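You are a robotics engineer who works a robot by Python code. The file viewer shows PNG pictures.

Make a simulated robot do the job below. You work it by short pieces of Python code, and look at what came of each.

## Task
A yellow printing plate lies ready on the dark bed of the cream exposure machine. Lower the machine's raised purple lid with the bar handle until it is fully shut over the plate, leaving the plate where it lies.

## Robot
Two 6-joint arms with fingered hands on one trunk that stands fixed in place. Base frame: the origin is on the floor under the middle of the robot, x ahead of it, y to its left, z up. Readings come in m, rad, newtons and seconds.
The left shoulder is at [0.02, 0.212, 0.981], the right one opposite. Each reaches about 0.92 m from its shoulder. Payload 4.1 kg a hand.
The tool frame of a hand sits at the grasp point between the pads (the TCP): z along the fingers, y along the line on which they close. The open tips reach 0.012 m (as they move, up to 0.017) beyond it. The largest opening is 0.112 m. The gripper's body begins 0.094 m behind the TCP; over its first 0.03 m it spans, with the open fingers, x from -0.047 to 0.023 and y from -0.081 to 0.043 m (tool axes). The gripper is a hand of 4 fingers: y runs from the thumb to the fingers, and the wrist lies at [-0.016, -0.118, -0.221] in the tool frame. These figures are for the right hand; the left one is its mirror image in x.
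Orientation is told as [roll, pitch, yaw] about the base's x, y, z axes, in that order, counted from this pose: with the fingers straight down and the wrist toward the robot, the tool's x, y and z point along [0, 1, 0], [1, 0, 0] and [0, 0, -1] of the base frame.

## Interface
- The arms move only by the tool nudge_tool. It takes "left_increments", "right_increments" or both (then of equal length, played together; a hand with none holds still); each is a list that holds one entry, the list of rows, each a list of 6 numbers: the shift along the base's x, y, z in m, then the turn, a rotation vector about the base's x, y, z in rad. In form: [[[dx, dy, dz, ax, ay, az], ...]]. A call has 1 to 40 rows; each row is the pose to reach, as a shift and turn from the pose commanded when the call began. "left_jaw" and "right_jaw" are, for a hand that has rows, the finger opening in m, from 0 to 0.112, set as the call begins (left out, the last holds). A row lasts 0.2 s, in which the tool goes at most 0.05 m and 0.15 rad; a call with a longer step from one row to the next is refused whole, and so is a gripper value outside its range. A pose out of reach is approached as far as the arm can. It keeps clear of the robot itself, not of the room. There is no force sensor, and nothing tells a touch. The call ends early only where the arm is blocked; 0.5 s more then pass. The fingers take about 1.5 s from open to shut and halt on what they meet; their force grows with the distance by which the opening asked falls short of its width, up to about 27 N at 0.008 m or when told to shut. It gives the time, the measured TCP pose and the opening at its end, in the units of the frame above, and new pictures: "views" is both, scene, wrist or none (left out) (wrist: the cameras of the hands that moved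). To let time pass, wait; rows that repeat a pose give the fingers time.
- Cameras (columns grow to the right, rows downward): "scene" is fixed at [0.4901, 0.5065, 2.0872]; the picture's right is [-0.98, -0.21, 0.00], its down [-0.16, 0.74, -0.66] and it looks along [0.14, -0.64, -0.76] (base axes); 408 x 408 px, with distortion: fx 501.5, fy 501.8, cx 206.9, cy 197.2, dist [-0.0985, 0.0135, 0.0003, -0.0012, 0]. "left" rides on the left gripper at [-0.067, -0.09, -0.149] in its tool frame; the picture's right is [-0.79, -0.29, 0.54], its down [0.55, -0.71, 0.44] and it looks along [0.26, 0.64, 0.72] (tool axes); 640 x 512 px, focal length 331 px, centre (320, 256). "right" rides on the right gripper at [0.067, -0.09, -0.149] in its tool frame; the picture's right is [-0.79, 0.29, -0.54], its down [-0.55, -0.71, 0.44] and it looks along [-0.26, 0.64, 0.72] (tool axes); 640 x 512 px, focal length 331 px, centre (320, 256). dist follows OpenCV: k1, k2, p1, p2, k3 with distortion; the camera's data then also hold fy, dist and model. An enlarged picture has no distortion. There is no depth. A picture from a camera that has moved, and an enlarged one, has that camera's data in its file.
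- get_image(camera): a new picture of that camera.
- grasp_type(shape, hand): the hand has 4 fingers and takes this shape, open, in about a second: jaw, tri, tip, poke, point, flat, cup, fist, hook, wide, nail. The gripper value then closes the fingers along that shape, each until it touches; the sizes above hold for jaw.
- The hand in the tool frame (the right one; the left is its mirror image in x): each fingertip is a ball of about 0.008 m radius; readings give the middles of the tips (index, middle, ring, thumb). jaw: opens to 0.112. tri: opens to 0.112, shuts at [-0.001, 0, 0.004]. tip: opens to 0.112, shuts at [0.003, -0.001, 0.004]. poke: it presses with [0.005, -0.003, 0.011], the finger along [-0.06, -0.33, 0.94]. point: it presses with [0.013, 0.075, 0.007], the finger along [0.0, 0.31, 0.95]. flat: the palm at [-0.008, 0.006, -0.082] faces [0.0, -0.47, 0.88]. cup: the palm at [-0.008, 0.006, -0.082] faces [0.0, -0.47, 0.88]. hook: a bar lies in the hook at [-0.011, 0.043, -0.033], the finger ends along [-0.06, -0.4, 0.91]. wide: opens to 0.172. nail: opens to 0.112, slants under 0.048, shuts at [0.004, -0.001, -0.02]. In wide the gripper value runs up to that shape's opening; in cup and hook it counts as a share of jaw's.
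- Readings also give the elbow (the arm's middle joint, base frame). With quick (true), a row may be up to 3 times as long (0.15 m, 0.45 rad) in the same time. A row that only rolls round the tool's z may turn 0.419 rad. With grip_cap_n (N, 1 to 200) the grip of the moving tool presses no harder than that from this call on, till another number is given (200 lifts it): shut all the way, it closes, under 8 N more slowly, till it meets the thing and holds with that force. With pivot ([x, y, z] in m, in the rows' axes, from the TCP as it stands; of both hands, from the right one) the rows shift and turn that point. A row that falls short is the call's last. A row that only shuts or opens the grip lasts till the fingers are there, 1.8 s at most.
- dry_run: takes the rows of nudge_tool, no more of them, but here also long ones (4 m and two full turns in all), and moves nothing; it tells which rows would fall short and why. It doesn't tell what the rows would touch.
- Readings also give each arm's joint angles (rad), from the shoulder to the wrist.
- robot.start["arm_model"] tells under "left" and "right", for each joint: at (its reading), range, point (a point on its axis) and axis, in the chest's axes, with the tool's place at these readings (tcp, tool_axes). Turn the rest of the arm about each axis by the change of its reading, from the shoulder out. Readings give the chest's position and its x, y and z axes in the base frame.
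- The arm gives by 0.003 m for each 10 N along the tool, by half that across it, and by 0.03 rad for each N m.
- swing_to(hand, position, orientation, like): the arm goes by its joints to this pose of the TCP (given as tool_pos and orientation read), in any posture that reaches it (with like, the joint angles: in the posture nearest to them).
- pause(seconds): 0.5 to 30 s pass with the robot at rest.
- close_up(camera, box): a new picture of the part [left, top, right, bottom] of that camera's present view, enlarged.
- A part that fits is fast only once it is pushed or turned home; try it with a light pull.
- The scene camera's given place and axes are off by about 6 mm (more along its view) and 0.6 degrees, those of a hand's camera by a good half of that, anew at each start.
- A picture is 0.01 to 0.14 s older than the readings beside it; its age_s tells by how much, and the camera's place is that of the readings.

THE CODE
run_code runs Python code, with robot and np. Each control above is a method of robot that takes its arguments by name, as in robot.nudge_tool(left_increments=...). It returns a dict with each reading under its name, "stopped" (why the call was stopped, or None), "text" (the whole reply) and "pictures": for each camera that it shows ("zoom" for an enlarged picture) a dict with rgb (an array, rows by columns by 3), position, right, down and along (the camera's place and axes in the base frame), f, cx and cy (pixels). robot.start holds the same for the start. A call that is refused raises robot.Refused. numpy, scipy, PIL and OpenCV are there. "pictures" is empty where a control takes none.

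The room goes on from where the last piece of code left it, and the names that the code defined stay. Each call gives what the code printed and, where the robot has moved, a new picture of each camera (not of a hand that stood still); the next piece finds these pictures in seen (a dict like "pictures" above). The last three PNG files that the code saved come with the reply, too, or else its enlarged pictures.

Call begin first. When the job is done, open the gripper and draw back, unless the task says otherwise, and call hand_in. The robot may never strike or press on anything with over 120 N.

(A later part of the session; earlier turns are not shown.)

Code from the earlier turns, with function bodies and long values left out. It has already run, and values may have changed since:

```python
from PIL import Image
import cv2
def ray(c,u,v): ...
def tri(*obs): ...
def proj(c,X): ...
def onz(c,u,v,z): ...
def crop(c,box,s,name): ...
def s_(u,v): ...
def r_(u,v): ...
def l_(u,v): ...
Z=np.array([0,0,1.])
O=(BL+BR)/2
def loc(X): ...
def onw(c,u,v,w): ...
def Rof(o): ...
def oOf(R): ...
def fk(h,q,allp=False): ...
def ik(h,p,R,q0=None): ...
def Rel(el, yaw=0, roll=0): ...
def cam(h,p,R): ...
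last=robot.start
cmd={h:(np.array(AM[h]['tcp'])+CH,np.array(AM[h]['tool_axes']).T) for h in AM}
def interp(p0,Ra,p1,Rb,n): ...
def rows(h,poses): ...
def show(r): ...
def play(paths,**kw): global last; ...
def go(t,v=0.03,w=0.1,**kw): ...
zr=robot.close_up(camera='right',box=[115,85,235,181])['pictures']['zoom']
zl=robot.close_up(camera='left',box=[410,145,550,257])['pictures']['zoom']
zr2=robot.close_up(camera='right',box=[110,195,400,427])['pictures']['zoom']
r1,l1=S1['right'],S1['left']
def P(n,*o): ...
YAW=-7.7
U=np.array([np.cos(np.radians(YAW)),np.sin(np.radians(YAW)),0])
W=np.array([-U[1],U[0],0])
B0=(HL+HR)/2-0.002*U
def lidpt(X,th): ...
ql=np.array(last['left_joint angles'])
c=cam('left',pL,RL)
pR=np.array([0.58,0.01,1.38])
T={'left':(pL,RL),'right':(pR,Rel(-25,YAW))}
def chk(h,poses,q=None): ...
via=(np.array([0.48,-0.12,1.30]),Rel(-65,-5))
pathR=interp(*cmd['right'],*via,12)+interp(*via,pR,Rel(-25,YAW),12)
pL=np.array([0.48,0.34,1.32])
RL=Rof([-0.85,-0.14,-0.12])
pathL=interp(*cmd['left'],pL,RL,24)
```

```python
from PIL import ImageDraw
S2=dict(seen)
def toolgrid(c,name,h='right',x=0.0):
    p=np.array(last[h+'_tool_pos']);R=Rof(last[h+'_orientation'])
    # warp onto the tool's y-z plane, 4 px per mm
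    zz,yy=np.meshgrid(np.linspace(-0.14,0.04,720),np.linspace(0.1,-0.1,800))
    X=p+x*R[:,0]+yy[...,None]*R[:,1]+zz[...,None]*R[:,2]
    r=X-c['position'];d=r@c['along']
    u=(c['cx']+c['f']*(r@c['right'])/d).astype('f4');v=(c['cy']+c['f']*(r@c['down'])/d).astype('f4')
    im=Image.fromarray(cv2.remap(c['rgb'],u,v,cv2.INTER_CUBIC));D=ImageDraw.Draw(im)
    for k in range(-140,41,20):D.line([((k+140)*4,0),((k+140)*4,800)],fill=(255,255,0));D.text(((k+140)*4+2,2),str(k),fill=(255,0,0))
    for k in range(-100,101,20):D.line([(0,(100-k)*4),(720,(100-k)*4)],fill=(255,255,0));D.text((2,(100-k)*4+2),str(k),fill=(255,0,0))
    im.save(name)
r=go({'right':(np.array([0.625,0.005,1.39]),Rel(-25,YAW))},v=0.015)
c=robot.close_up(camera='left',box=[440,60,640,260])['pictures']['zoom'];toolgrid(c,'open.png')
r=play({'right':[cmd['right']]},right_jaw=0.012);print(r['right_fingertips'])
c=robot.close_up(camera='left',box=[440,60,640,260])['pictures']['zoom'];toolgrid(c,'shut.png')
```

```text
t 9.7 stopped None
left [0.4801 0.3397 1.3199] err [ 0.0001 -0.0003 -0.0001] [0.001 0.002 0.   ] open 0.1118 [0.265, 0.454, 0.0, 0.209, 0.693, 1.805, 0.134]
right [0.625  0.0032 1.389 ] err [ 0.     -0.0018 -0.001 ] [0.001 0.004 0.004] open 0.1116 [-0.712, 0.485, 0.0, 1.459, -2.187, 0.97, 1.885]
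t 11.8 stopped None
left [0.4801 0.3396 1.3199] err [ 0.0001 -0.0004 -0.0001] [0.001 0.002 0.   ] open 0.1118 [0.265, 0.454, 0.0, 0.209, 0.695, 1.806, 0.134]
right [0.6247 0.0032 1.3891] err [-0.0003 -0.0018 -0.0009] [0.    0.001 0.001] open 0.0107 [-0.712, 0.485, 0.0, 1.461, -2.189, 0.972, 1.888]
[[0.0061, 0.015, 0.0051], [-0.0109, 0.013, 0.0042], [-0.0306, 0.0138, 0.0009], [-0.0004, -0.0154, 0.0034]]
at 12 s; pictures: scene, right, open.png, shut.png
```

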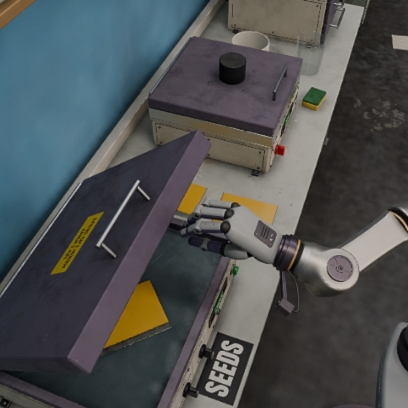

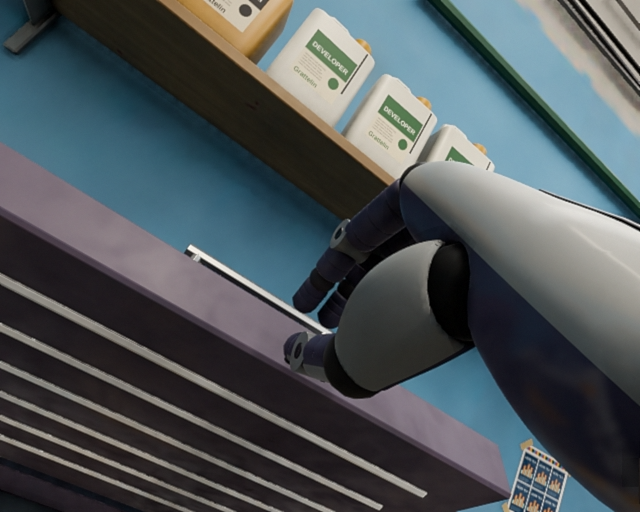

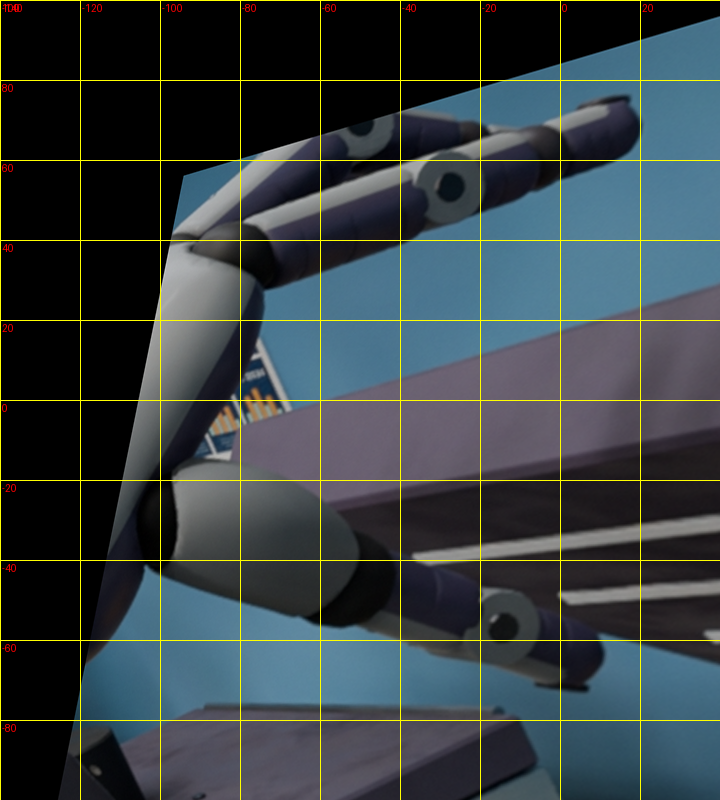

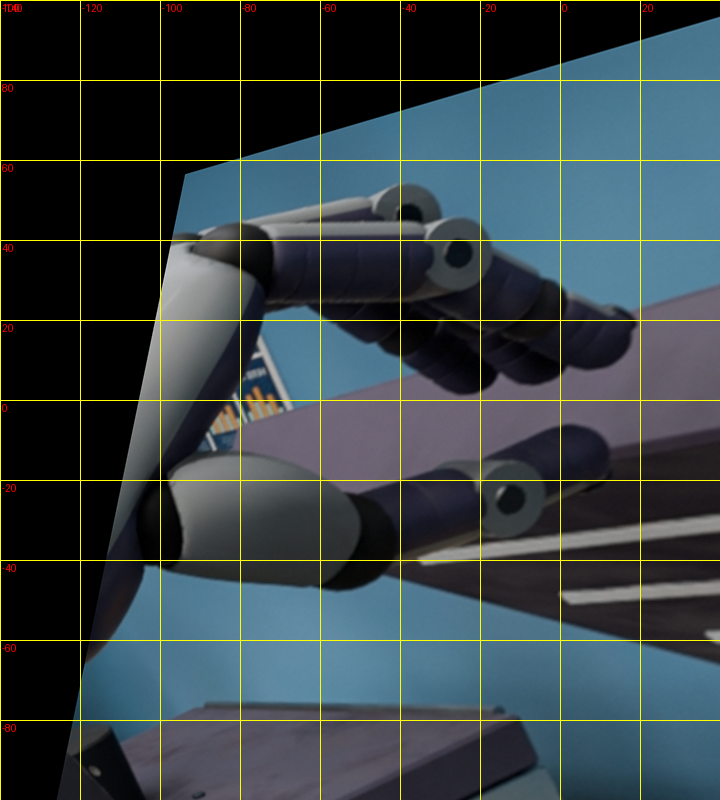

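```python
r=play({'right':[cmd['right']]},right_jaw=0.112)
za=robot.close_up(camera='left',box=[405,50,525,146])['pictures']['zoom']
zb=robot.close_up(camera='right',box=[170,215,350,359])['pictures']['zoom']
zc=robot.close_up(camera='left',box=[270,60,630,348])['pictures']['zoom']
def handpose(B,el,b):
    R=Rel(el,YAW);return B-R@np.array(b),R
for el in(-30,-35,-38,-42):
    print(el,ik('right',*handpose(B0,el,[-0.011,0.043,-0.008]),last['right_joint angles']))
```

```text
t 13.2 stopped None
left [0.4801 0.3396 1.3198] err [ 0.0001 -0.0004 -0.0002] [0.001 0.002 0.   ] open 0.1118 [0.265, 0.454, 0.0, 0.209, 0.695, 1.806, 0.134]
right [0.6247 0.0032 1.3891] err [-0.0003 -0.0018 -0.0009] [0.    0.001 0.001] open 0.1069 [-0.712, 0.485, 0.0, 1.461, -2.189, 0.972, 1.888]
-30 (array([-0.59769994,  0.82909158,  0.        ,  0.87007115, -1.96233944,
        0.73853159,  1.59928102]), np.float64(7.573051584901938e-11))
-35 (array([-0.63915755,  0.8929897 ,  0.        ,  0.67686896, -1.6847633 ,
        0.75681695,  1.30536874]), np.float64(6.805436991139105e-11))
-38 (array([-0.66589076,  0.98389265,  0.        ,  0.43963243, -1.4759568 ,
        0.79537883,  1.05363653]), np.float64(0.0025638129059918032))
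-42 (array([-0.6757002 ,  0.96668409,  0.        ,  0.44080336, -1.40485519,
        0.81780174,  0.99747176]), np.float64(0.011051624358330065))
at 13 s; pictures: scene, right, 025_zoom.png, 026_zoom.png, 027_zoom.png
```

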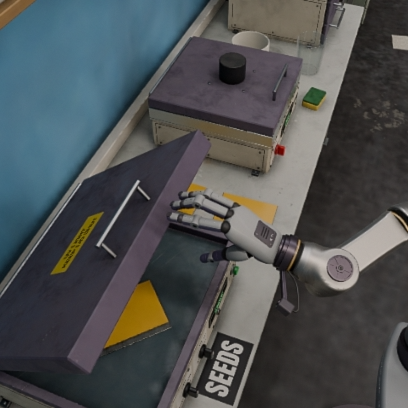

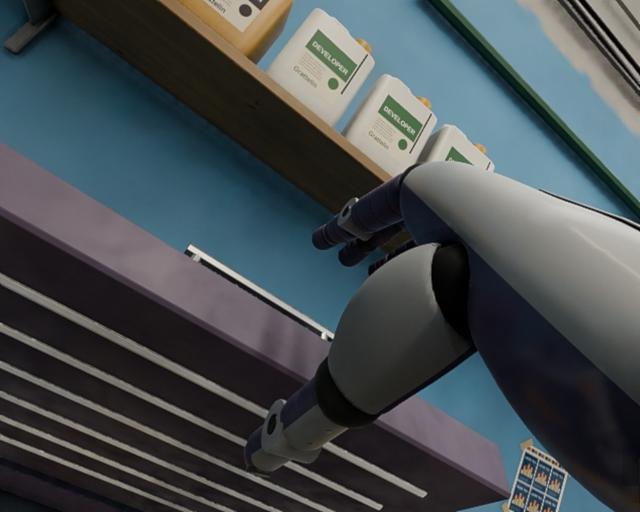

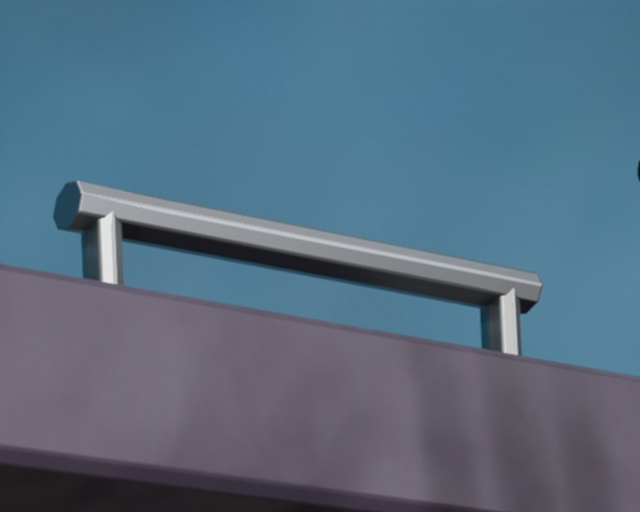

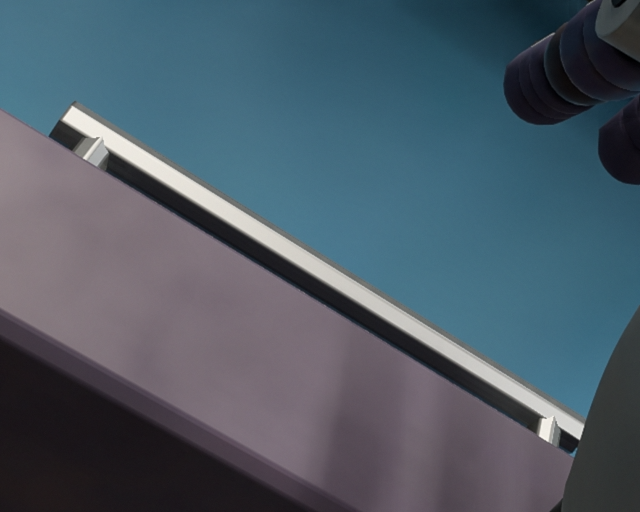

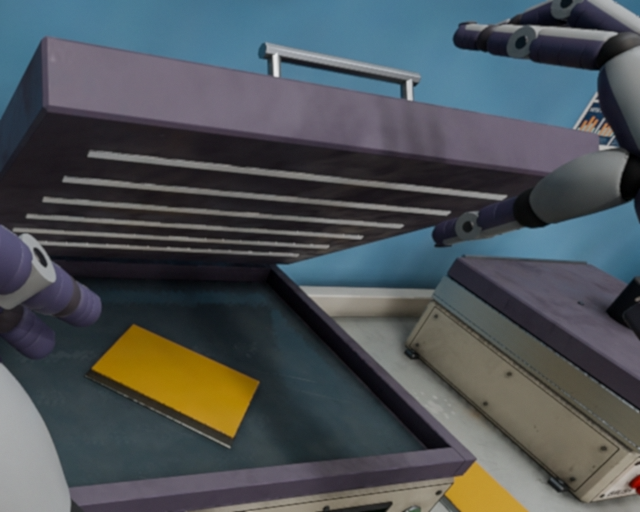

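```python
HL=P('barL',(za,68,205),(zb,62,121),(zr,133,143),(zl,91,399))
HR=P('barR',(za,527,292),(zr,455,383),(zl,506,102))
P('barL near',(za,68,205),(zb,62,121))
TFL=P('TFL',(zc,46,37),(r1,53,56),(l1,330,322))
BFL=P('BFL',(zc,43,110),(r1,24,61),(l1,348,350))
r2=seen['right']
TFR=P('TFR',(zr2,348,53),(zc,599,135),(r2,500,446))
BFR=P('BFR',(zr2,281,97),(zc,600,176),(r2,511,497))
BRt=P('boxBR',(zr2,314,421),r_(806,353),(zc,278,265))
FRt=P('boxFR',(zc,476,459),s_(713,410))
print('plate',P('a',(zc,260,382),r_(395,303),l_(786,29)),P('c',(zc,134,324),r_(331,66),l_(464,110)))
```

```text
barL [0.7667 0.0709 1.4001] [-0.2779  0.084   0.3381] [0.0019, 0.0029, 0.0012, 0.0025]
barR [ 0.7446 -0.0897  1.4   ] [-0.2783 -0.0781  0.338 ] [0.0018, 0.0012, 0.001]
barL near [0.766  0.0726 1.4001] [-0.2789  0.0856  0.3381] [0.0021, 0.0021]
TFL [0.7443 0.2596 1.3918] [-0.3254  0.2679  0.3298] [0.0022, 0.0037, 0.0025]
BFL [0.7189 0.265  1.3576] [-0.3513  0.2699  0.2956] [0.0023, 0.0034, 0.0039]
TFR [ 0.6684 -0.2668  1.3906] [-0.3301 -0.2638  0.3286] [0.0013, 0.0019, 0.0022]
BFR [ 0.6441 -0.263   1.3573] [-0.3547 -0.2633  0.2953] [0.0031, 0.0037, 0.0016]
boxBR [ 0.9902 -0.3104  1.0664] [-0.0053 -0.264   0.0044] [0.0046, 0.0059, 0.0029]
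boxFR [ 0.5741 -0.2574  1.0555] [-0.4248 -0.2672 -0.0065] [0.004, 0.004]
a [ 0.7532 -0.0892  1.0455] [-0.2699 -0.0766 -0.0165] [0.0025, 0.0014, 0.0024]
c [0.8908 0.016  1.0473] [-0.1476  0.0461 -0.0147] [0.0034, 0.0023, 0.0038]
plate [ 0.75318515 -0.08923689  1.04548716] [0.89077335 0.0159645  1.04728677]
at 13 s; pictures: none, as the robot has not moved
```

```python
B0=(HL+HR)/2
HG=O+0.012*U+0.041*Z;HG=HG+W*((B0-HG)@W)
EL=-33;b=np.array([-0.011,0.046,-0.006])
pg,Rg=handpose(B0,EL,b);print(pg)
r=go({'right':(pg-0.11*Rg[:,2],Rg)},v=0.015,w=0.05)
r=go({'right':(pg-0.03*Rg[:,2],Rg)},v=0.012)
def intool(X,h='right'):return (Rof(last[h+'_orientation']).T@(X-np.array(last[h+'_tool_pos']))).round(4)
print(intool(B0),intool((BFL+BFR)/2))
c=robot.close_up(camera='left',box=[400,40,620,216])['pictures']['zoom']
```

```text
[0.73727914 0.00422354 1.35819976]
t 14.3 stopped None
left [0.4801 0.3396 1.3199] err [ 0.0001 -0.0004 -0.0001] [0.001 0.002 0.   ] open 0.1118 [0.265, 0.454, 0.0, 0.209, 0.693, 1.806, 0.134]
right [0.6448 0.0175 1.418 ] err [-0.0011  0.0009 -0.0001] [0.    0.001 0.001] open 0.1069 [-0.777, 0.635, 0.0, 1.037, -1.794, 0.901, 1.442]
t 16.1 stopped None
left [0.4801 0.3396 1.3199] err [ 0.0001 -0.0004 -0.0001] [0.001 0.002 0.   ] open 0.1118 [0.265, 0.454, 0.0, 0.209, 0.693, 1.805, 0.134]
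right [0.7108 0.0064 1.3735] err [-0.0015 -0.0012 -0.001 ] [ 0.002 -0.002  0.002] open 0.1069 [-0.658, 0.756, 0.0, 0.937, -1.855, 0.792, 1.511]
[-0.0096  0.0476  0.0247] [-0.0093 -0.0288 -0.0151]
at 16 s; pictures: scene, right, 031_zoom.png
```

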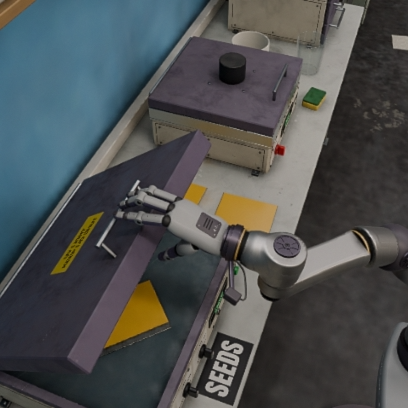

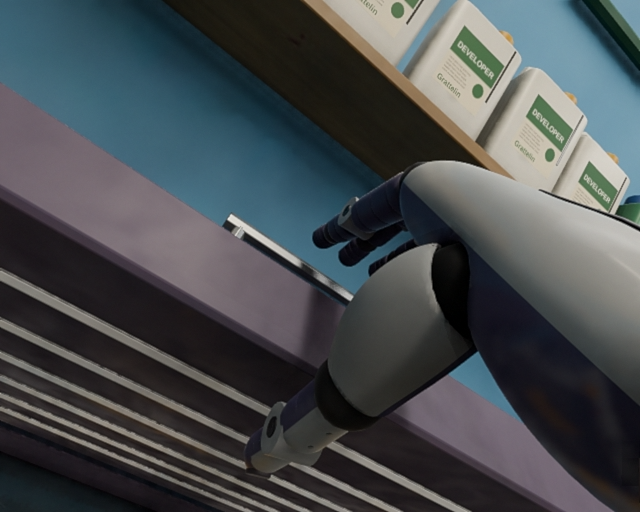

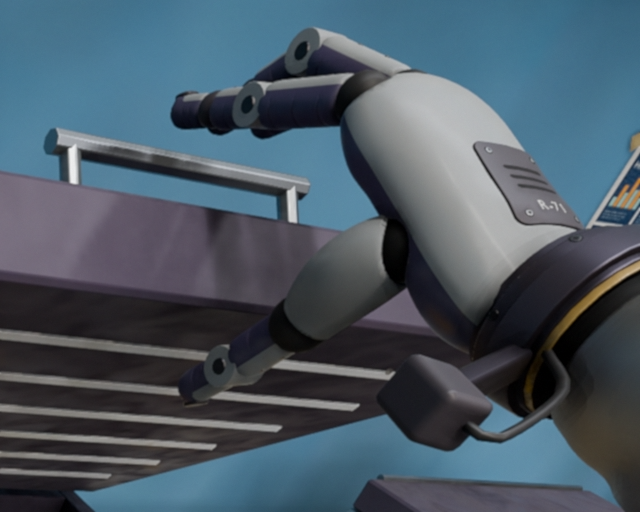

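```python
r=go({'right':(pg,Rg)},v=0.006)
print(intool(B0),intool((BFL+BFR)/2),r['right_fingertips'])
c=robot.close_up(camera='left',box=[400,40,620,216])['pictures']['zoom']
c2=robot.close_up(camera='scene',box=[80,160,200,280])['pictures']['zoom']
```

```text
t 17.6 stopped None
left [0.4801 0.3397 1.3198] err [ 0.0001 -0.0003 -0.0002] [0.001 0.002 0.   ] open 0.1118 [0.265, 0.454, 0.0, 0.209, 0.693, 1.806, 0.134]
right [0.7374 0.0046 1.36  ] err [0.0001 0.0004 0.0018] [ 0.002 -0.002  0.002] open 0.107 [-0.621, 0.826, 0.0, 0.843, -1.845, 0.749, 1.492]
[-0.0113  0.0445 -0.005 ] [-0.011  -0.0319 -0.0448] [[0.0117, 0.0631, 0.0039], [-0.011, 0.0638, 0.0037], [-0.0337, 0.0643, 0.0], [0.0005, -0.0656, 0.002]]
at 18 s; pictures: scene, right, 034_zoom.png, 035_zoom.png
```

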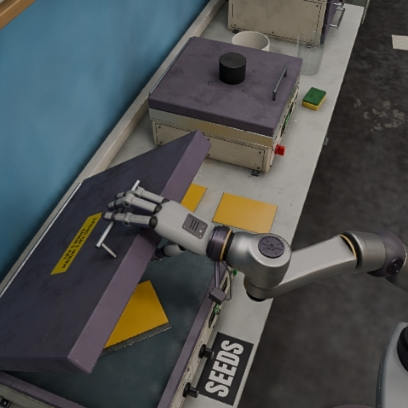

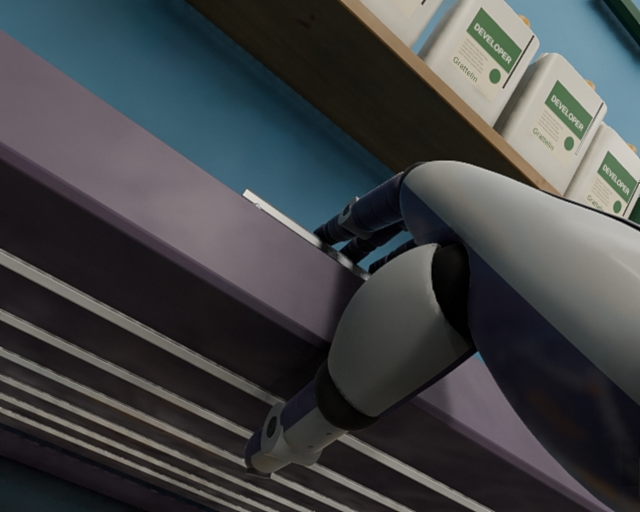

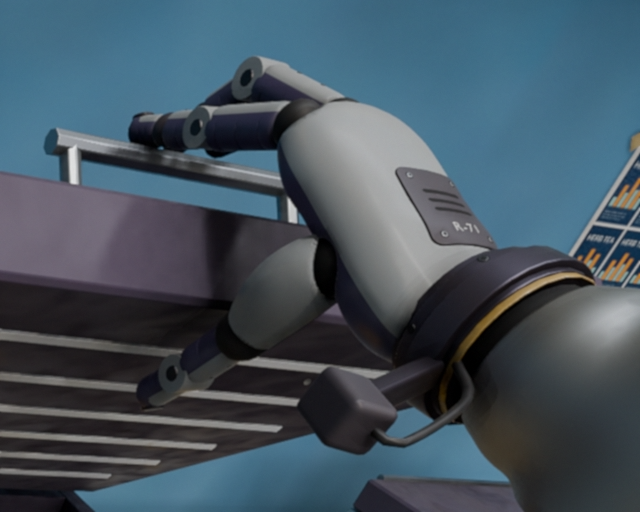

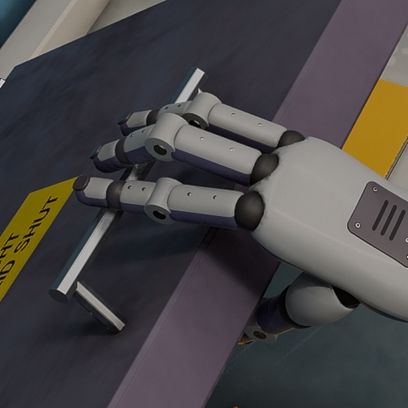

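```python
def arc(t0,t1,el0,el1,b,step=0.7):
    n=int(np.ceil(abs(t1-t0)/step))
    return [handpose(lidpt(B0,t0+(t1-t0)*s),el0+(el1-el0)*s,b) for s in np.linspace(0,1,n+1)[1:]]
def lidangle(c,u,v,X):
    ths=np.arange(-5,45,0.05);e=[np.linalg.norm(proj(c,lidpt(X,t))-[u,v]) for t in ths];i=np.argmin(e);return round(ths[i],2),round(e[i],1)
r=play({'right':arc(40,34,-33,-35,b,0.6)})
print(r['right_fingertips'])
c=robot.close_up(camera='left',box=[400,70,620,246])['pictures']['zoom']
c2=robot.close_up(camera='scene',box=[90,160,210,280])['pictures']['zoom']
print(proj(c,lidpt(HL,34)))
```

```text
t 20.0 stopped None
left [0.4799 0.3397 1.3199] err [-0.0001 -0.0003 -0.0001] [0.001 0.002 0.   ] open 0.1118 [0.265, 0.456, 0.0, 0.209, 0.695, 1.806, 0.134]
right [0.7039 0.0084 1.3292] err [-0.0027  0.      0.0022] [-0.002 -0.009 -0.002] open 0.1054 [-0.635, 0.688, 0.0, 1.176, -1.981, 0.831, 1.717]
[[0.0118, 0.0595, 0.0051], [-0.011, 0.0638, 0.0037], [-0.0337, 0.0639, 0.0009], [0.0004, -0.0635, 0.0022]]
[ 57.82718951 146.86780129]
at 20 s; pictures: scene, right, 038_zoom.png, 039_zoom.png
```

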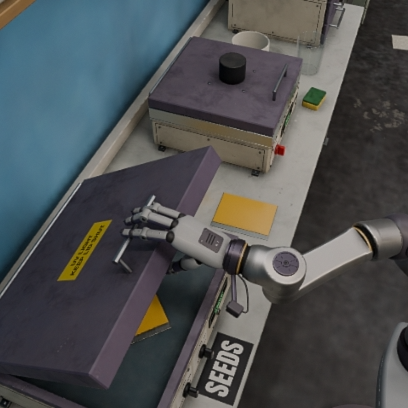

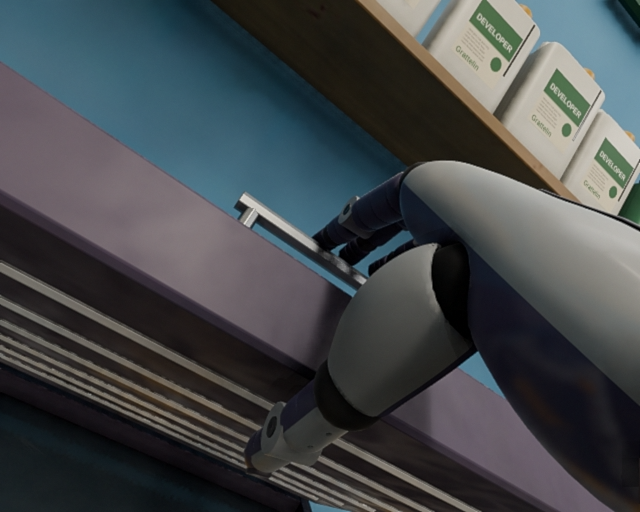

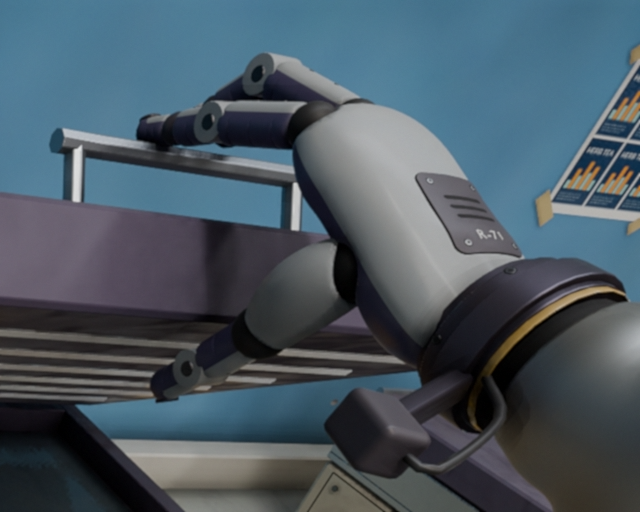

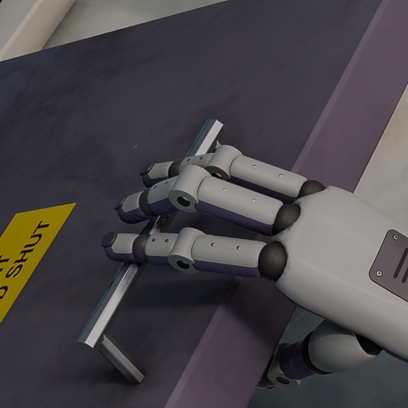

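```python
print(lidangle(c,57,141,HL))
r=play({'right':arc(34,24,-35,-38,b,0.6)})
print(r['right_fingertips'])
c=robot.close_up(camera='left',box=[400,120,620,296])['pictures']['zoom']
c2=robot.close_up(camera='scene',box=[110,190,230,310])['pictures']['zoom']
print(proj(c,lidpt(HL,24)))
```

```text
(np.float64(34.4), np.float64(0.6))
t 26.0 stopped None
left [0.4801 0.3396 1.3199] err [ 0.0001 -0.0004 -0.0001] [0.001 0.002 0.   ] open 0.1118 [0.265, 0.454, 0.0, 0.209, 0.695, 1.806, 0.134]
right [0.6649 0.0149 1.2702] err [0.0012 0.0007 0.0016] [-0.002 -0.003 -0.002] open 0.1045 [-0.654, 0.581, 0.0, 1.522, -2.072, 0.937, 1.937]
[[0.0113, 0.0524, 0.0053], [-0.011, 0.0638, 0.0037], [-0.0337, 0.0639, 0.0009], [0.0001, -0.0654, 0.002]]
[ 57.05127901 157.56326579]
at 26 s; pictures: scene, right, 042_zoom.png, 043_zoom.png
```

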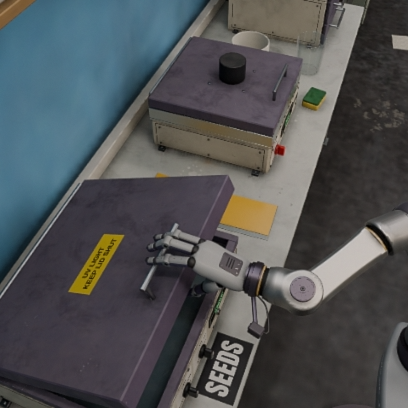

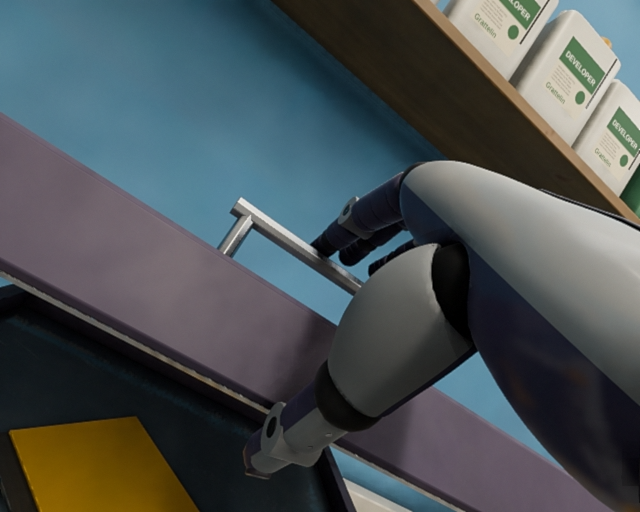

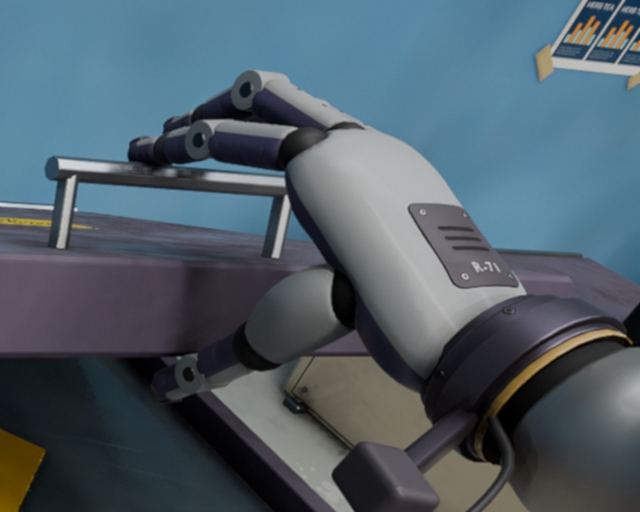

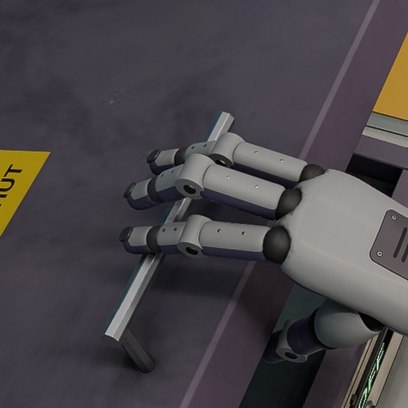

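```python
print(lidangle(c,53,168,HL))
def barend(c,guess,tpl=None):
    pass
ca=robot.close_up(camera='left',box=[400,150,520,246])['pictures']['zoom']
p,R=cmd['right']
r=go({'right':(p-0.012*R[:,2]+0.001*R[:,1],R)},v=0.003,right_jaw=0.112)
r=robot.pause(seconds=1.5);last=r;print(r['right_fingertips'],r['right_opening'])
cb=robot.close_up(camera='left',box=[400,150,520,246])['pictures']['zoom']
```

```text
(np.float64(23.3), np.float64(3.4))
t 29.5 stopped None
left [0.4801 0.3397 1.3199] err [ 0.0001 -0.0003 -0.0001] [0.001 0.002 0.   ] open 0.1118 [0.265, 0.456, 0.0, 0.209, 0.695, 1.806, 0.134]
right [0.6549 0.0162 1.2763] err [-0.0001  0.0008 -0.0005] [-0.002 -0.001 -0.001] open 0.1042 [-0.674, 0.564, 0.0, 1.532, -2.049, 0.948, 1.915]
[[0.0119, 0.0617, 0.0039], [-0.011, 0.0638, 0.0037], [-0.0337, 0.0639, 0.0009], [0.0001, -0.0654, 0.002]] 0.107
at 31 s; pictures: scene, right, 045_zoom.png, 048_zoom.png
```

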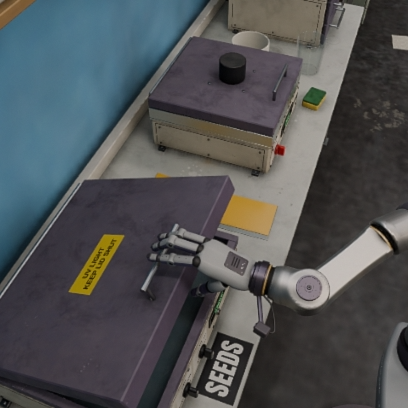

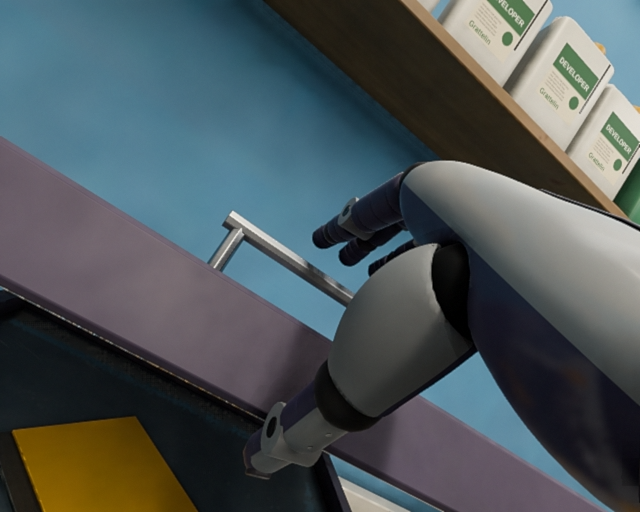

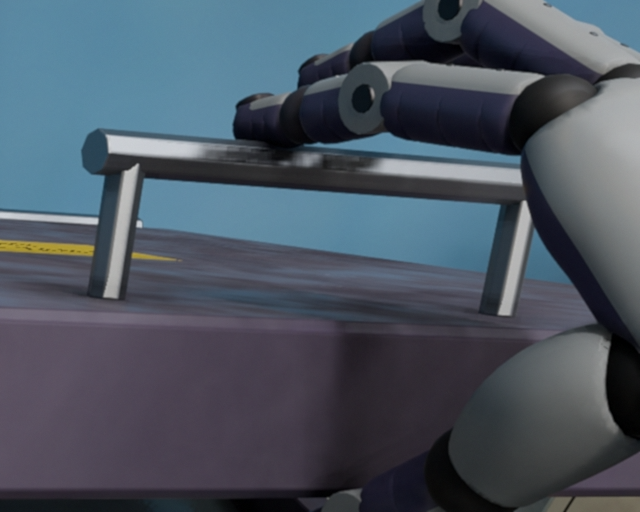

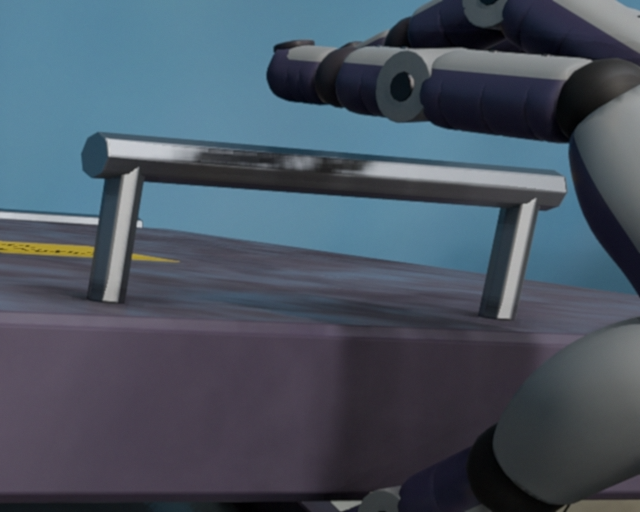

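```python
p,R=cmd['right']
r=go({'right':(p-0.006*R[:,1],R)},v=0.002)
r=robot.pause(seconds=1.0);last=r;print(r['right_fingertips'],r['right_opening'])
cc=robot.close_up(camera='left',box=[400,150,520,246])['pictures']['zoom']
cd=robot.close_up(camera='right',box=[200,340,360,468])['pictures']['zoom']
```

```text
t 32.0 stopped None
left [0.4802 0.3397 1.3198] err [ 0.0002 -0.0003 -0.0002] [0.001 0.002 0.   ] open 0.1118 [0.265, 0.456, 0.0, 0.209, 0.695, 1.806, 0.134]
right [0.6517 0.0152 1.2724] err [ 0.0004 -0.0006  0.0003] [-0.002 -0.001 -0.001] open 0.107 [-0.674, 0.555, 0.0, 1.559, -2.061, 0.956, 1.937]
[[0.0119, 0.0617, 0.0039], [-0.011, 0.0638, 0.0037], [-0.0337, 0.0639, 0.0009], [0.0001, -0.0654, 0.002]] 0.107
at 33 s; pictures: scene, right, 052_zoom.png, 053_zoom.png
```

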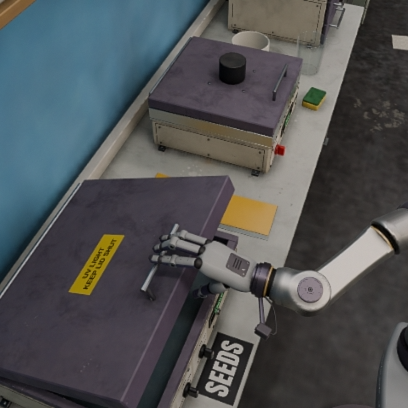

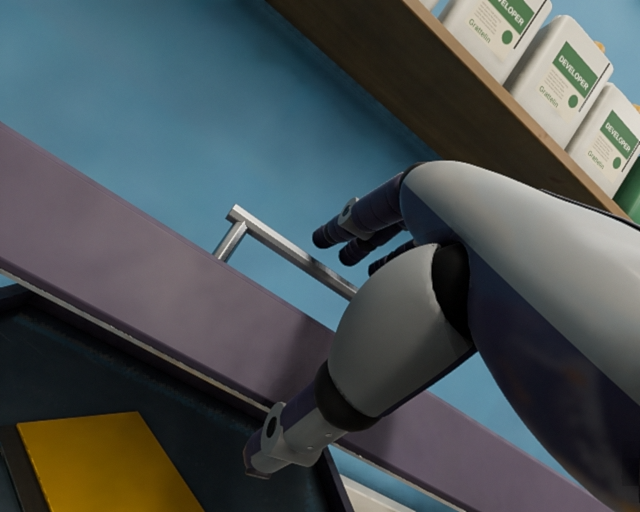

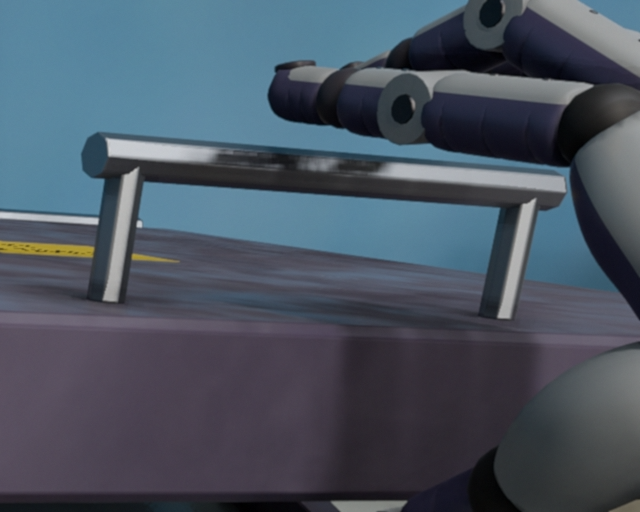

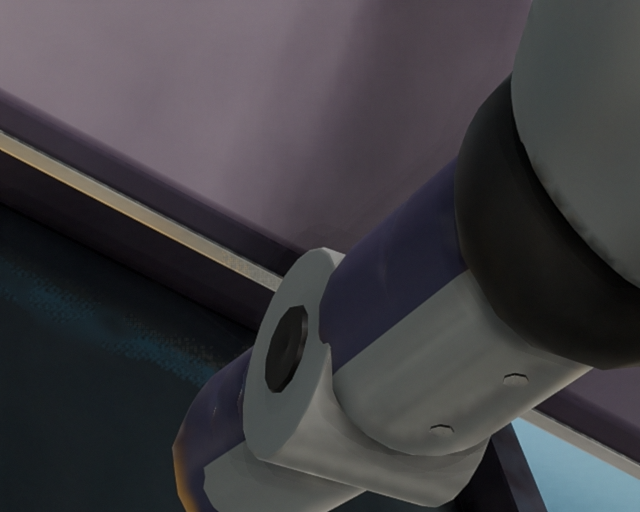

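```python
HL2=P('barL',(cc,95,155),(seen['right'],231.5,212.5))
print(lidangle(cc,95,155,HL),lidpt(HL,23.2))
p,R=cmd['right']
r=go({'right':(p-0.06*R[:,2],R)},v=0.01)
TH=23.2
B1=lidpt(B0,TH)
b2=np.array([-0.010,-0.002,-0.003]);EL2=-55
pg,Rg=handpose(B1,EL2,b2)
print(ik('right',pg,Rg,last['right_joint angles']),ik('right',pg-0.05*Rg[:,2],Rg,last['right_joint angles']))
print(cmd['right'][0],pg-0.05*Rg[:,2])
```

```text
barL [0.6963 0.0821 1.2992] [-0.3492  0.0856  0.2372] [0.0028, 0.0028]
(np.float64(23.05), np.float64(7.8)) [0.6938725  0.08077908 1.30362167]
t 34.7 stopped None
left [0.4801 0.3396 1.3198] err [ 0.0001 -0.0004 -0.0002] [0.001 0.002 0.   ] open 0.1118 [0.265, 0.456, 0.0, 0.209, 0.695, 1.806, 0.134]
right [0.6044 0.0213 1.3082] err [-0.0001 -0.0009 -0.0008] [-0.002 -0.001 -0.001] open 0.107 [-0.775, 0.475, 0.0, 1.595, -1.96, 1.018, 1.845]
(array([-0.72946653,  0.83056587,  0.        ,  0.71288201, -1.25351664,
        0.99405895,  1.01215212]), np.float64(2.9719175748940513e-09)) (array([-0.79441523,  0.89920251,  0.        ,  0.42837171, -1.16724913,
        1.12110427,  0.81107504]), np.float64(0.0029302996935412977))
[0.60446348 0.02218092 1.30901453] [0.65908392 0.01378685 1.34315961]
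at 35 s; pictures: scene, right
```

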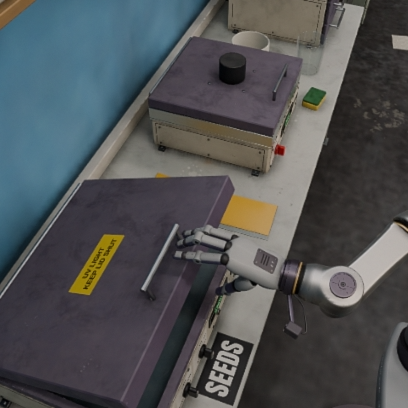

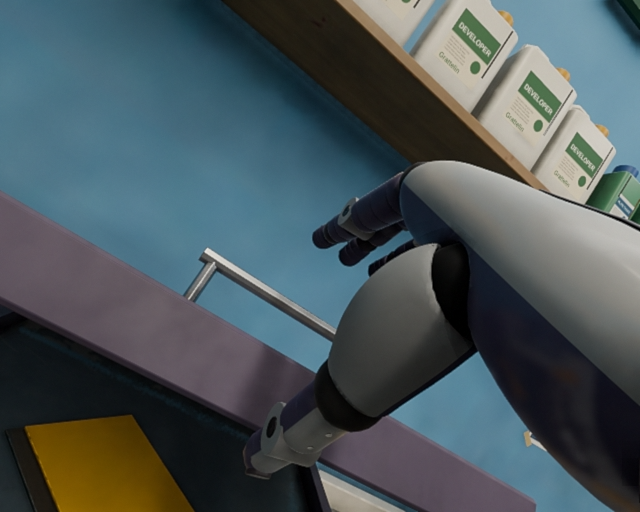

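```python
B1=HL2-W*((HL-B0)@W);print(B1)
EL2=-52
pg,Rg=handpose(B1,EL2,b2)
r=play({'right':[cmd['right']]},right_jaw=0.036)
mid=(np.array([0.62,0.02,1.34]),Rel(-45,YAW))
path=interp(*cmd['right'],*mid,4)+interp(*mid,pg-0.04*Rg[:,2],Rg,5)
chk('right',path[-1:])
r=play({'right':path});print(r['right_fingertips'])
ce=robot.close_up(camera='left',box=[400,130,550,250])['pictures']['zoom']
cf=robot.close_up(camera='right',box=[160,220,380,396])['pictures']['zoom']
cg=robot.close_up(camera='scene',box=[120,200,230,310])['pictures']['zoom']
```

```text
[0.68540253 0.00175329 1.29915412]
t 36.6 stopped None
left [0.4801 0.3396 1.3199] err [ 0.0001 -0.0004 -0.0001] [0.001 0.002 0.   ] open 0.1118 [0.265, 0.454, 0.0, 0.209, 0.695, 1.806, 0.134]
right [0.6047 0.0213 1.308 ] err [ 0.0002 -0.0009 -0.001 ] [-0.001 -0.001  0.001] open 0.034 [-0.775, 0.476, 0.0, 1.595, -1.96, 1.018, 1.847]
[0.666 0.015 1.33 ] [-0.77  0.76  0.    0.82 -1.34  0.99  1.09] 0.0
t 38.8 stopped None
left [0.4801 0.3397 1.3199] err [ 0.0001 -0.0003 -0.0001] [0.001 0.002 0.   ] open 0.1118 [0.265, 0.454, 0.0, 0.209, 0.693, 1.805, 0.134]
right [0.6665 0.0143 1.3295] err [ 0.0008 -0.0002 -0.    ] [ 0.005 -0.001  0.   ] open 0.0346 [-0.766, 0.757, 0.0, 0.822, -1.34, 0.991, 1.1]
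[[0.0076, 0.025, 0.0043], [-0.0108, 0.0244, 0.0048], [-0.0305, 0.0251, 0.0], [-0.0007, -0.0263, 0.0025]]
at 39 s; pictures: scene, right, 059_zoom.png, 060_zoom.png, 061_zoom.png
```

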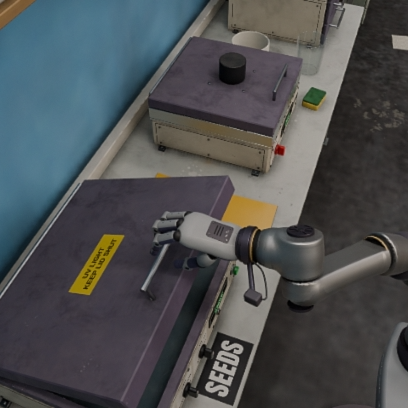

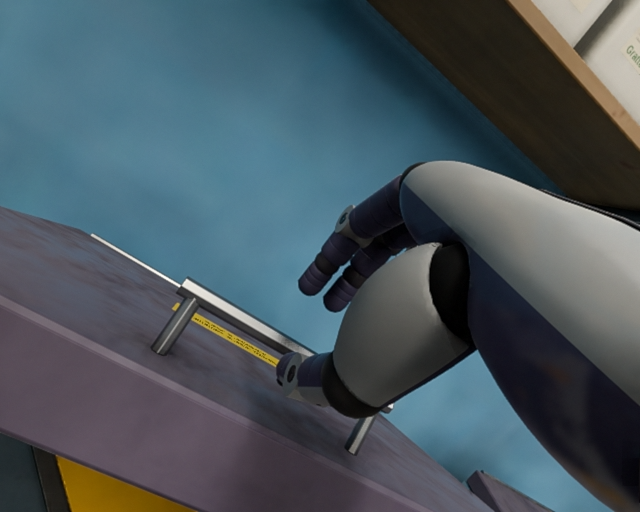

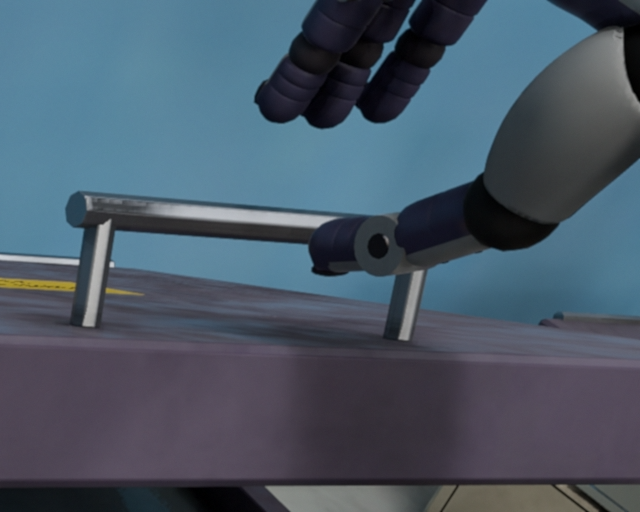

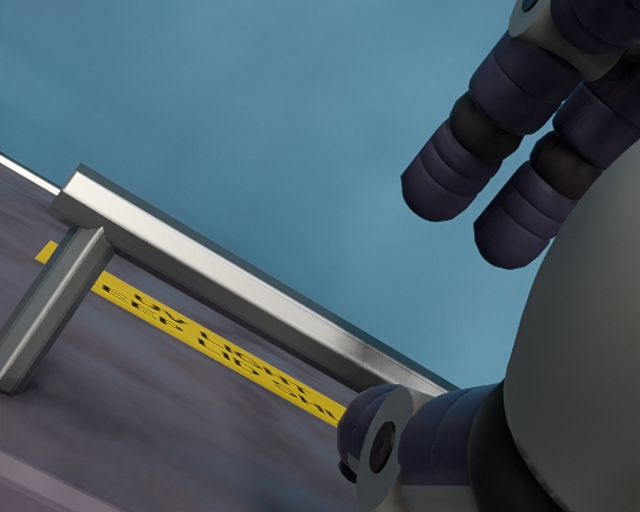

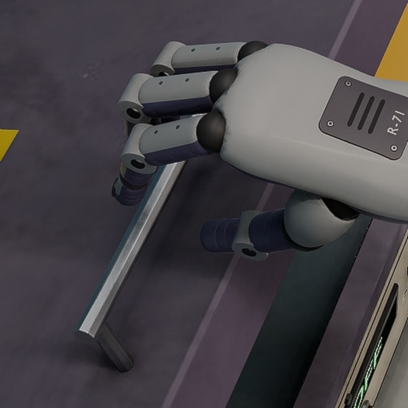

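```python
X=P('barL',(ce,76,210),(cf,66,191),(cg,86,334));print(intool(X))
X=P('barL lr',(ce,76,210),(cf,66,191));print(intool(X))
X=P('barL ls',(ce,76,210),(cg,86,334));print(intool(X))
X=P('index',(ce,279,101),(cf,436,186),(cg,126,191));print(intool(X))
X=P('index lr',(ce,279,101),(cf,436,186));print(intool(X))
X=P('index ls',(ce,279,101),(cg,126,191));print(intool(X))
X=P('thumb',(ce,333,245),(cf,372,437),(cg,215,236));print(intool(X))
X=P('thumb ls',(ce,333,245),(cg,215,236));print(intool(X))
print(intool(B1))
```

```text
barL [0.6994 0.0799 1.2987] [-0.3458  0.0839  0.2367] [0.0025, 0.0028, 0.002]
[ 0.0693 -0.0004  0.0392]
barL lr [0.6939 0.0823 1.3007] [-0.3516  0.0855  0.2387] [0.0015, 0.0015]
[ 0.0709 -0.0037  0.0341]
barL ls [0.7002 0.0787 1.2996] [-0.3449  0.0827  0.2376] [0.0016, 0.0016]
[0.0682 0.0009 0.0391]
index [0.6924 0.0198 1.3405] [-0.3447  0.0234  0.2785] [0.0037, 0.0016, 0.0029]
[0.009  0.0264 0.0068]
index lr [0.6847 0.0241 1.3427] [-0.3529  0.0266  0.2807] [0.0014, 0.0014]
[0.0122 0.0213 0.    ]
index ls [0.6922 0.0199 1.3417] [-0.3449  0.0234  0.2797] [0.0032, 0.0032]
[0.009  0.0269 0.0057]
thumb [0.6498 0.0184 1.3092] [-0.3867  0.0162  0.2472] [0.0035, 0.0038, 0.0023]
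[ 0.0017 -0.026   0.0054]
thumb ls [0.6501 0.0176 1.3112] [-0.3863  0.0155  0.2492] [0.0022, 0.0022]
[ 0.001  -0.0244  0.0041]
[-0.01   -0.0026  0.0364]
at 39 s; pictures: none, as the robot has not moved
```

```python
r=go({'right':(pg,Rg)},v=0.007)
print(intool(B1))
ce=robot.close_up(camera='left',box=[400,130,550,250])['pictures']['zoom']
cg=robot.close_up(camera='scene',box=[120,200,230,310])['pictures']['zoom']
```

```text
t 40.5 stopped None
left [0.4801 0.3396 1.3199] err [ 0.0001 -0.0004 -0.0001] [0.001 0.002 0.   ] open 0.1118 [0.265, 0.456, 0.0, 0.209, 0.695, 1.806, 0.134]
right [0.6899 0.0115 1.2978] err [-0.0002  0.0003 -0.0002] [ 0.     0.002 -0.002] open 0.0346 [-0.714, 0.768, 0.0, 0.902, -1.391, 0.927, 1.189]
[-0.0103 -0.0016 -0.003 ]
at 40 s; pictures: scene, right, 064_zoom.png, 065_zoom.png
```

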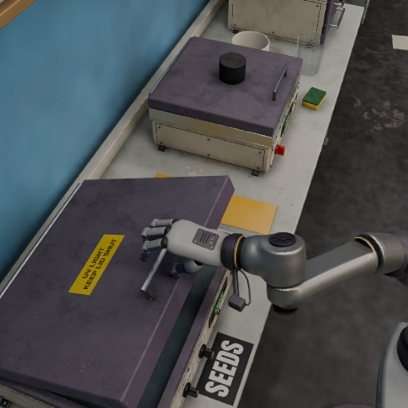

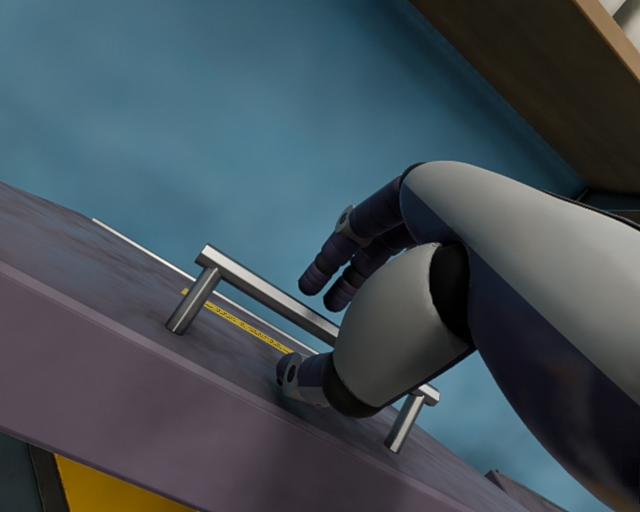

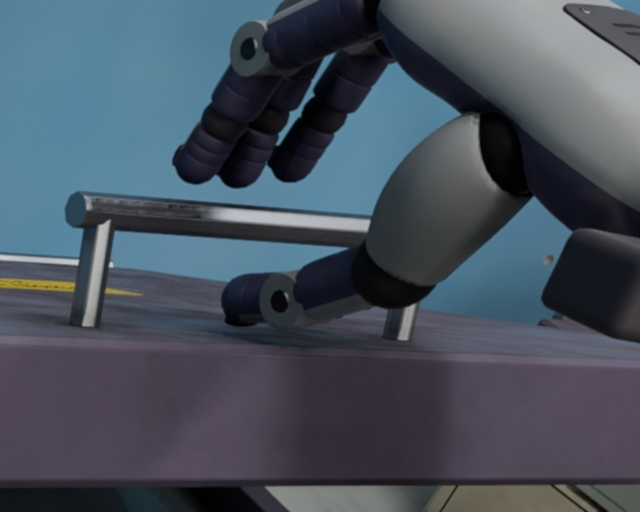

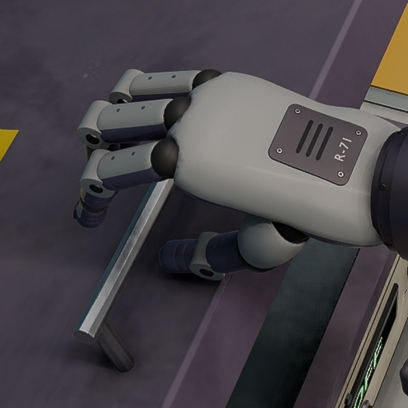

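```python
r=play({'right':[cmd['right']]},right_jaw=0.0,grip_cap_n=20)
print(r['right_fingertips'])
ce=robot.close_up(camera='left',box=[400,130,550,250])['pictures']['zoom']
cg=robot.close_up(camera='scene',box=[120,200,230,310])['pictures']['zoom']
```

```text
t 42.2 stopped None
left [0.4802 0.3397 1.3198] err [ 0.0002 -0.0003 -0.0002] [0.001 0.002 0.   ] open 0.1118 [0.265, 0.456, 0.0, 0.209, 0.695, 1.806, 0.134]
right [0.6902 0.0115 1.2983] err [0.0001 0.0003 0.0003] [0.    0.002 0.   ] open 0.0029 [-0.714, 0.77, 0.0, 0.899, -1.389, 0.925, 1.185]
[[0.0067, 0.0091, 0.005], [-0.011, 0.0091, 0.0048], [-0.0286, 0.0103, -0.0001], [0.0001, -0.0139, 0.0042]]
at 42 s; pictures: scene, right, 068_zoom.png, 069_zoom.png
```

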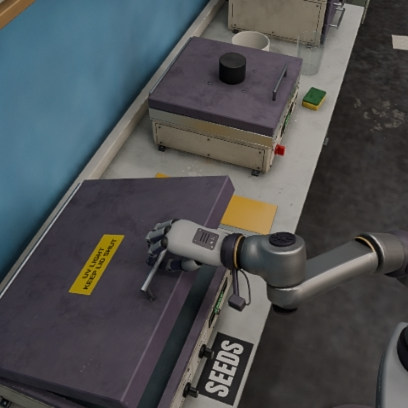

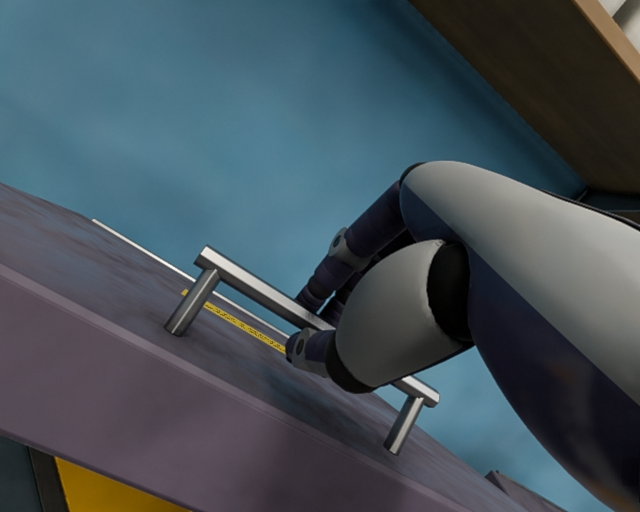

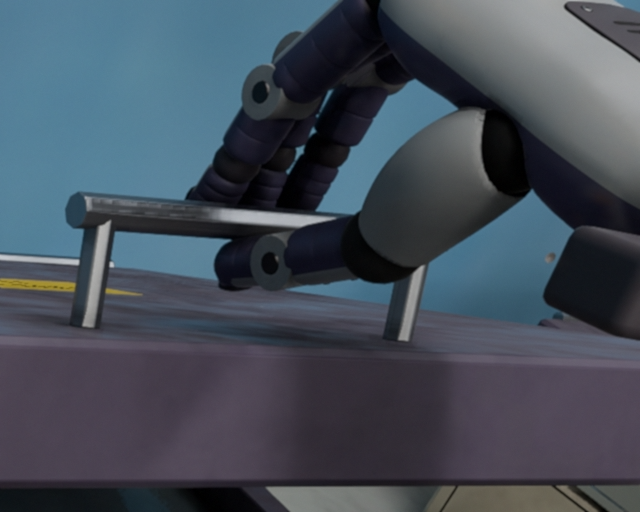

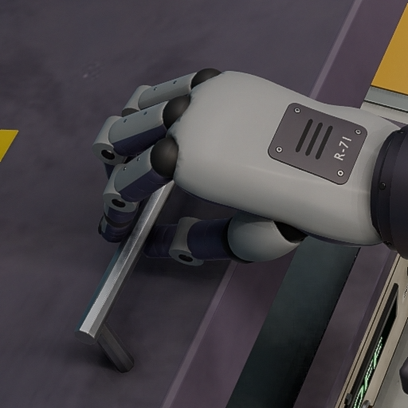

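```python
X=P('hingeR',(ce,113,264),s_(243,252))
r3=seen['right']
for w in(0.235,0.245,0.255):print(w,loc(onw(r3,93,220,w)),loc(onw(ce,113,264,-w)),loc(onw(*s_(243,252),-w)))
ch=robot.close_up(camera='scene',box=[40,160,140,260])['pictures']['zoom']
```

```text
hingeR [ 1.0049 -0.2966  1.114 ] [ 0.0074 -0.2483  0.052 ] [0.0042, 0.0042]
0.235 [-0.0436  0.235   0.0764] [-0.0139 -0.235   0.0618] [ 0.0012 -0.235   0.0647]
0.245 [-0.0132  0.245   0.0619] [-0.0025 -0.245   0.0564] [ 0.0098 -0.245   0.0512]
0.255 [0.0171 0.255  0.0473] [ 0.0088 -0.255   0.051 ] [ 0.0184 -0.255   0.0378]
at 42 s; pictures: 071_zoom.png
```

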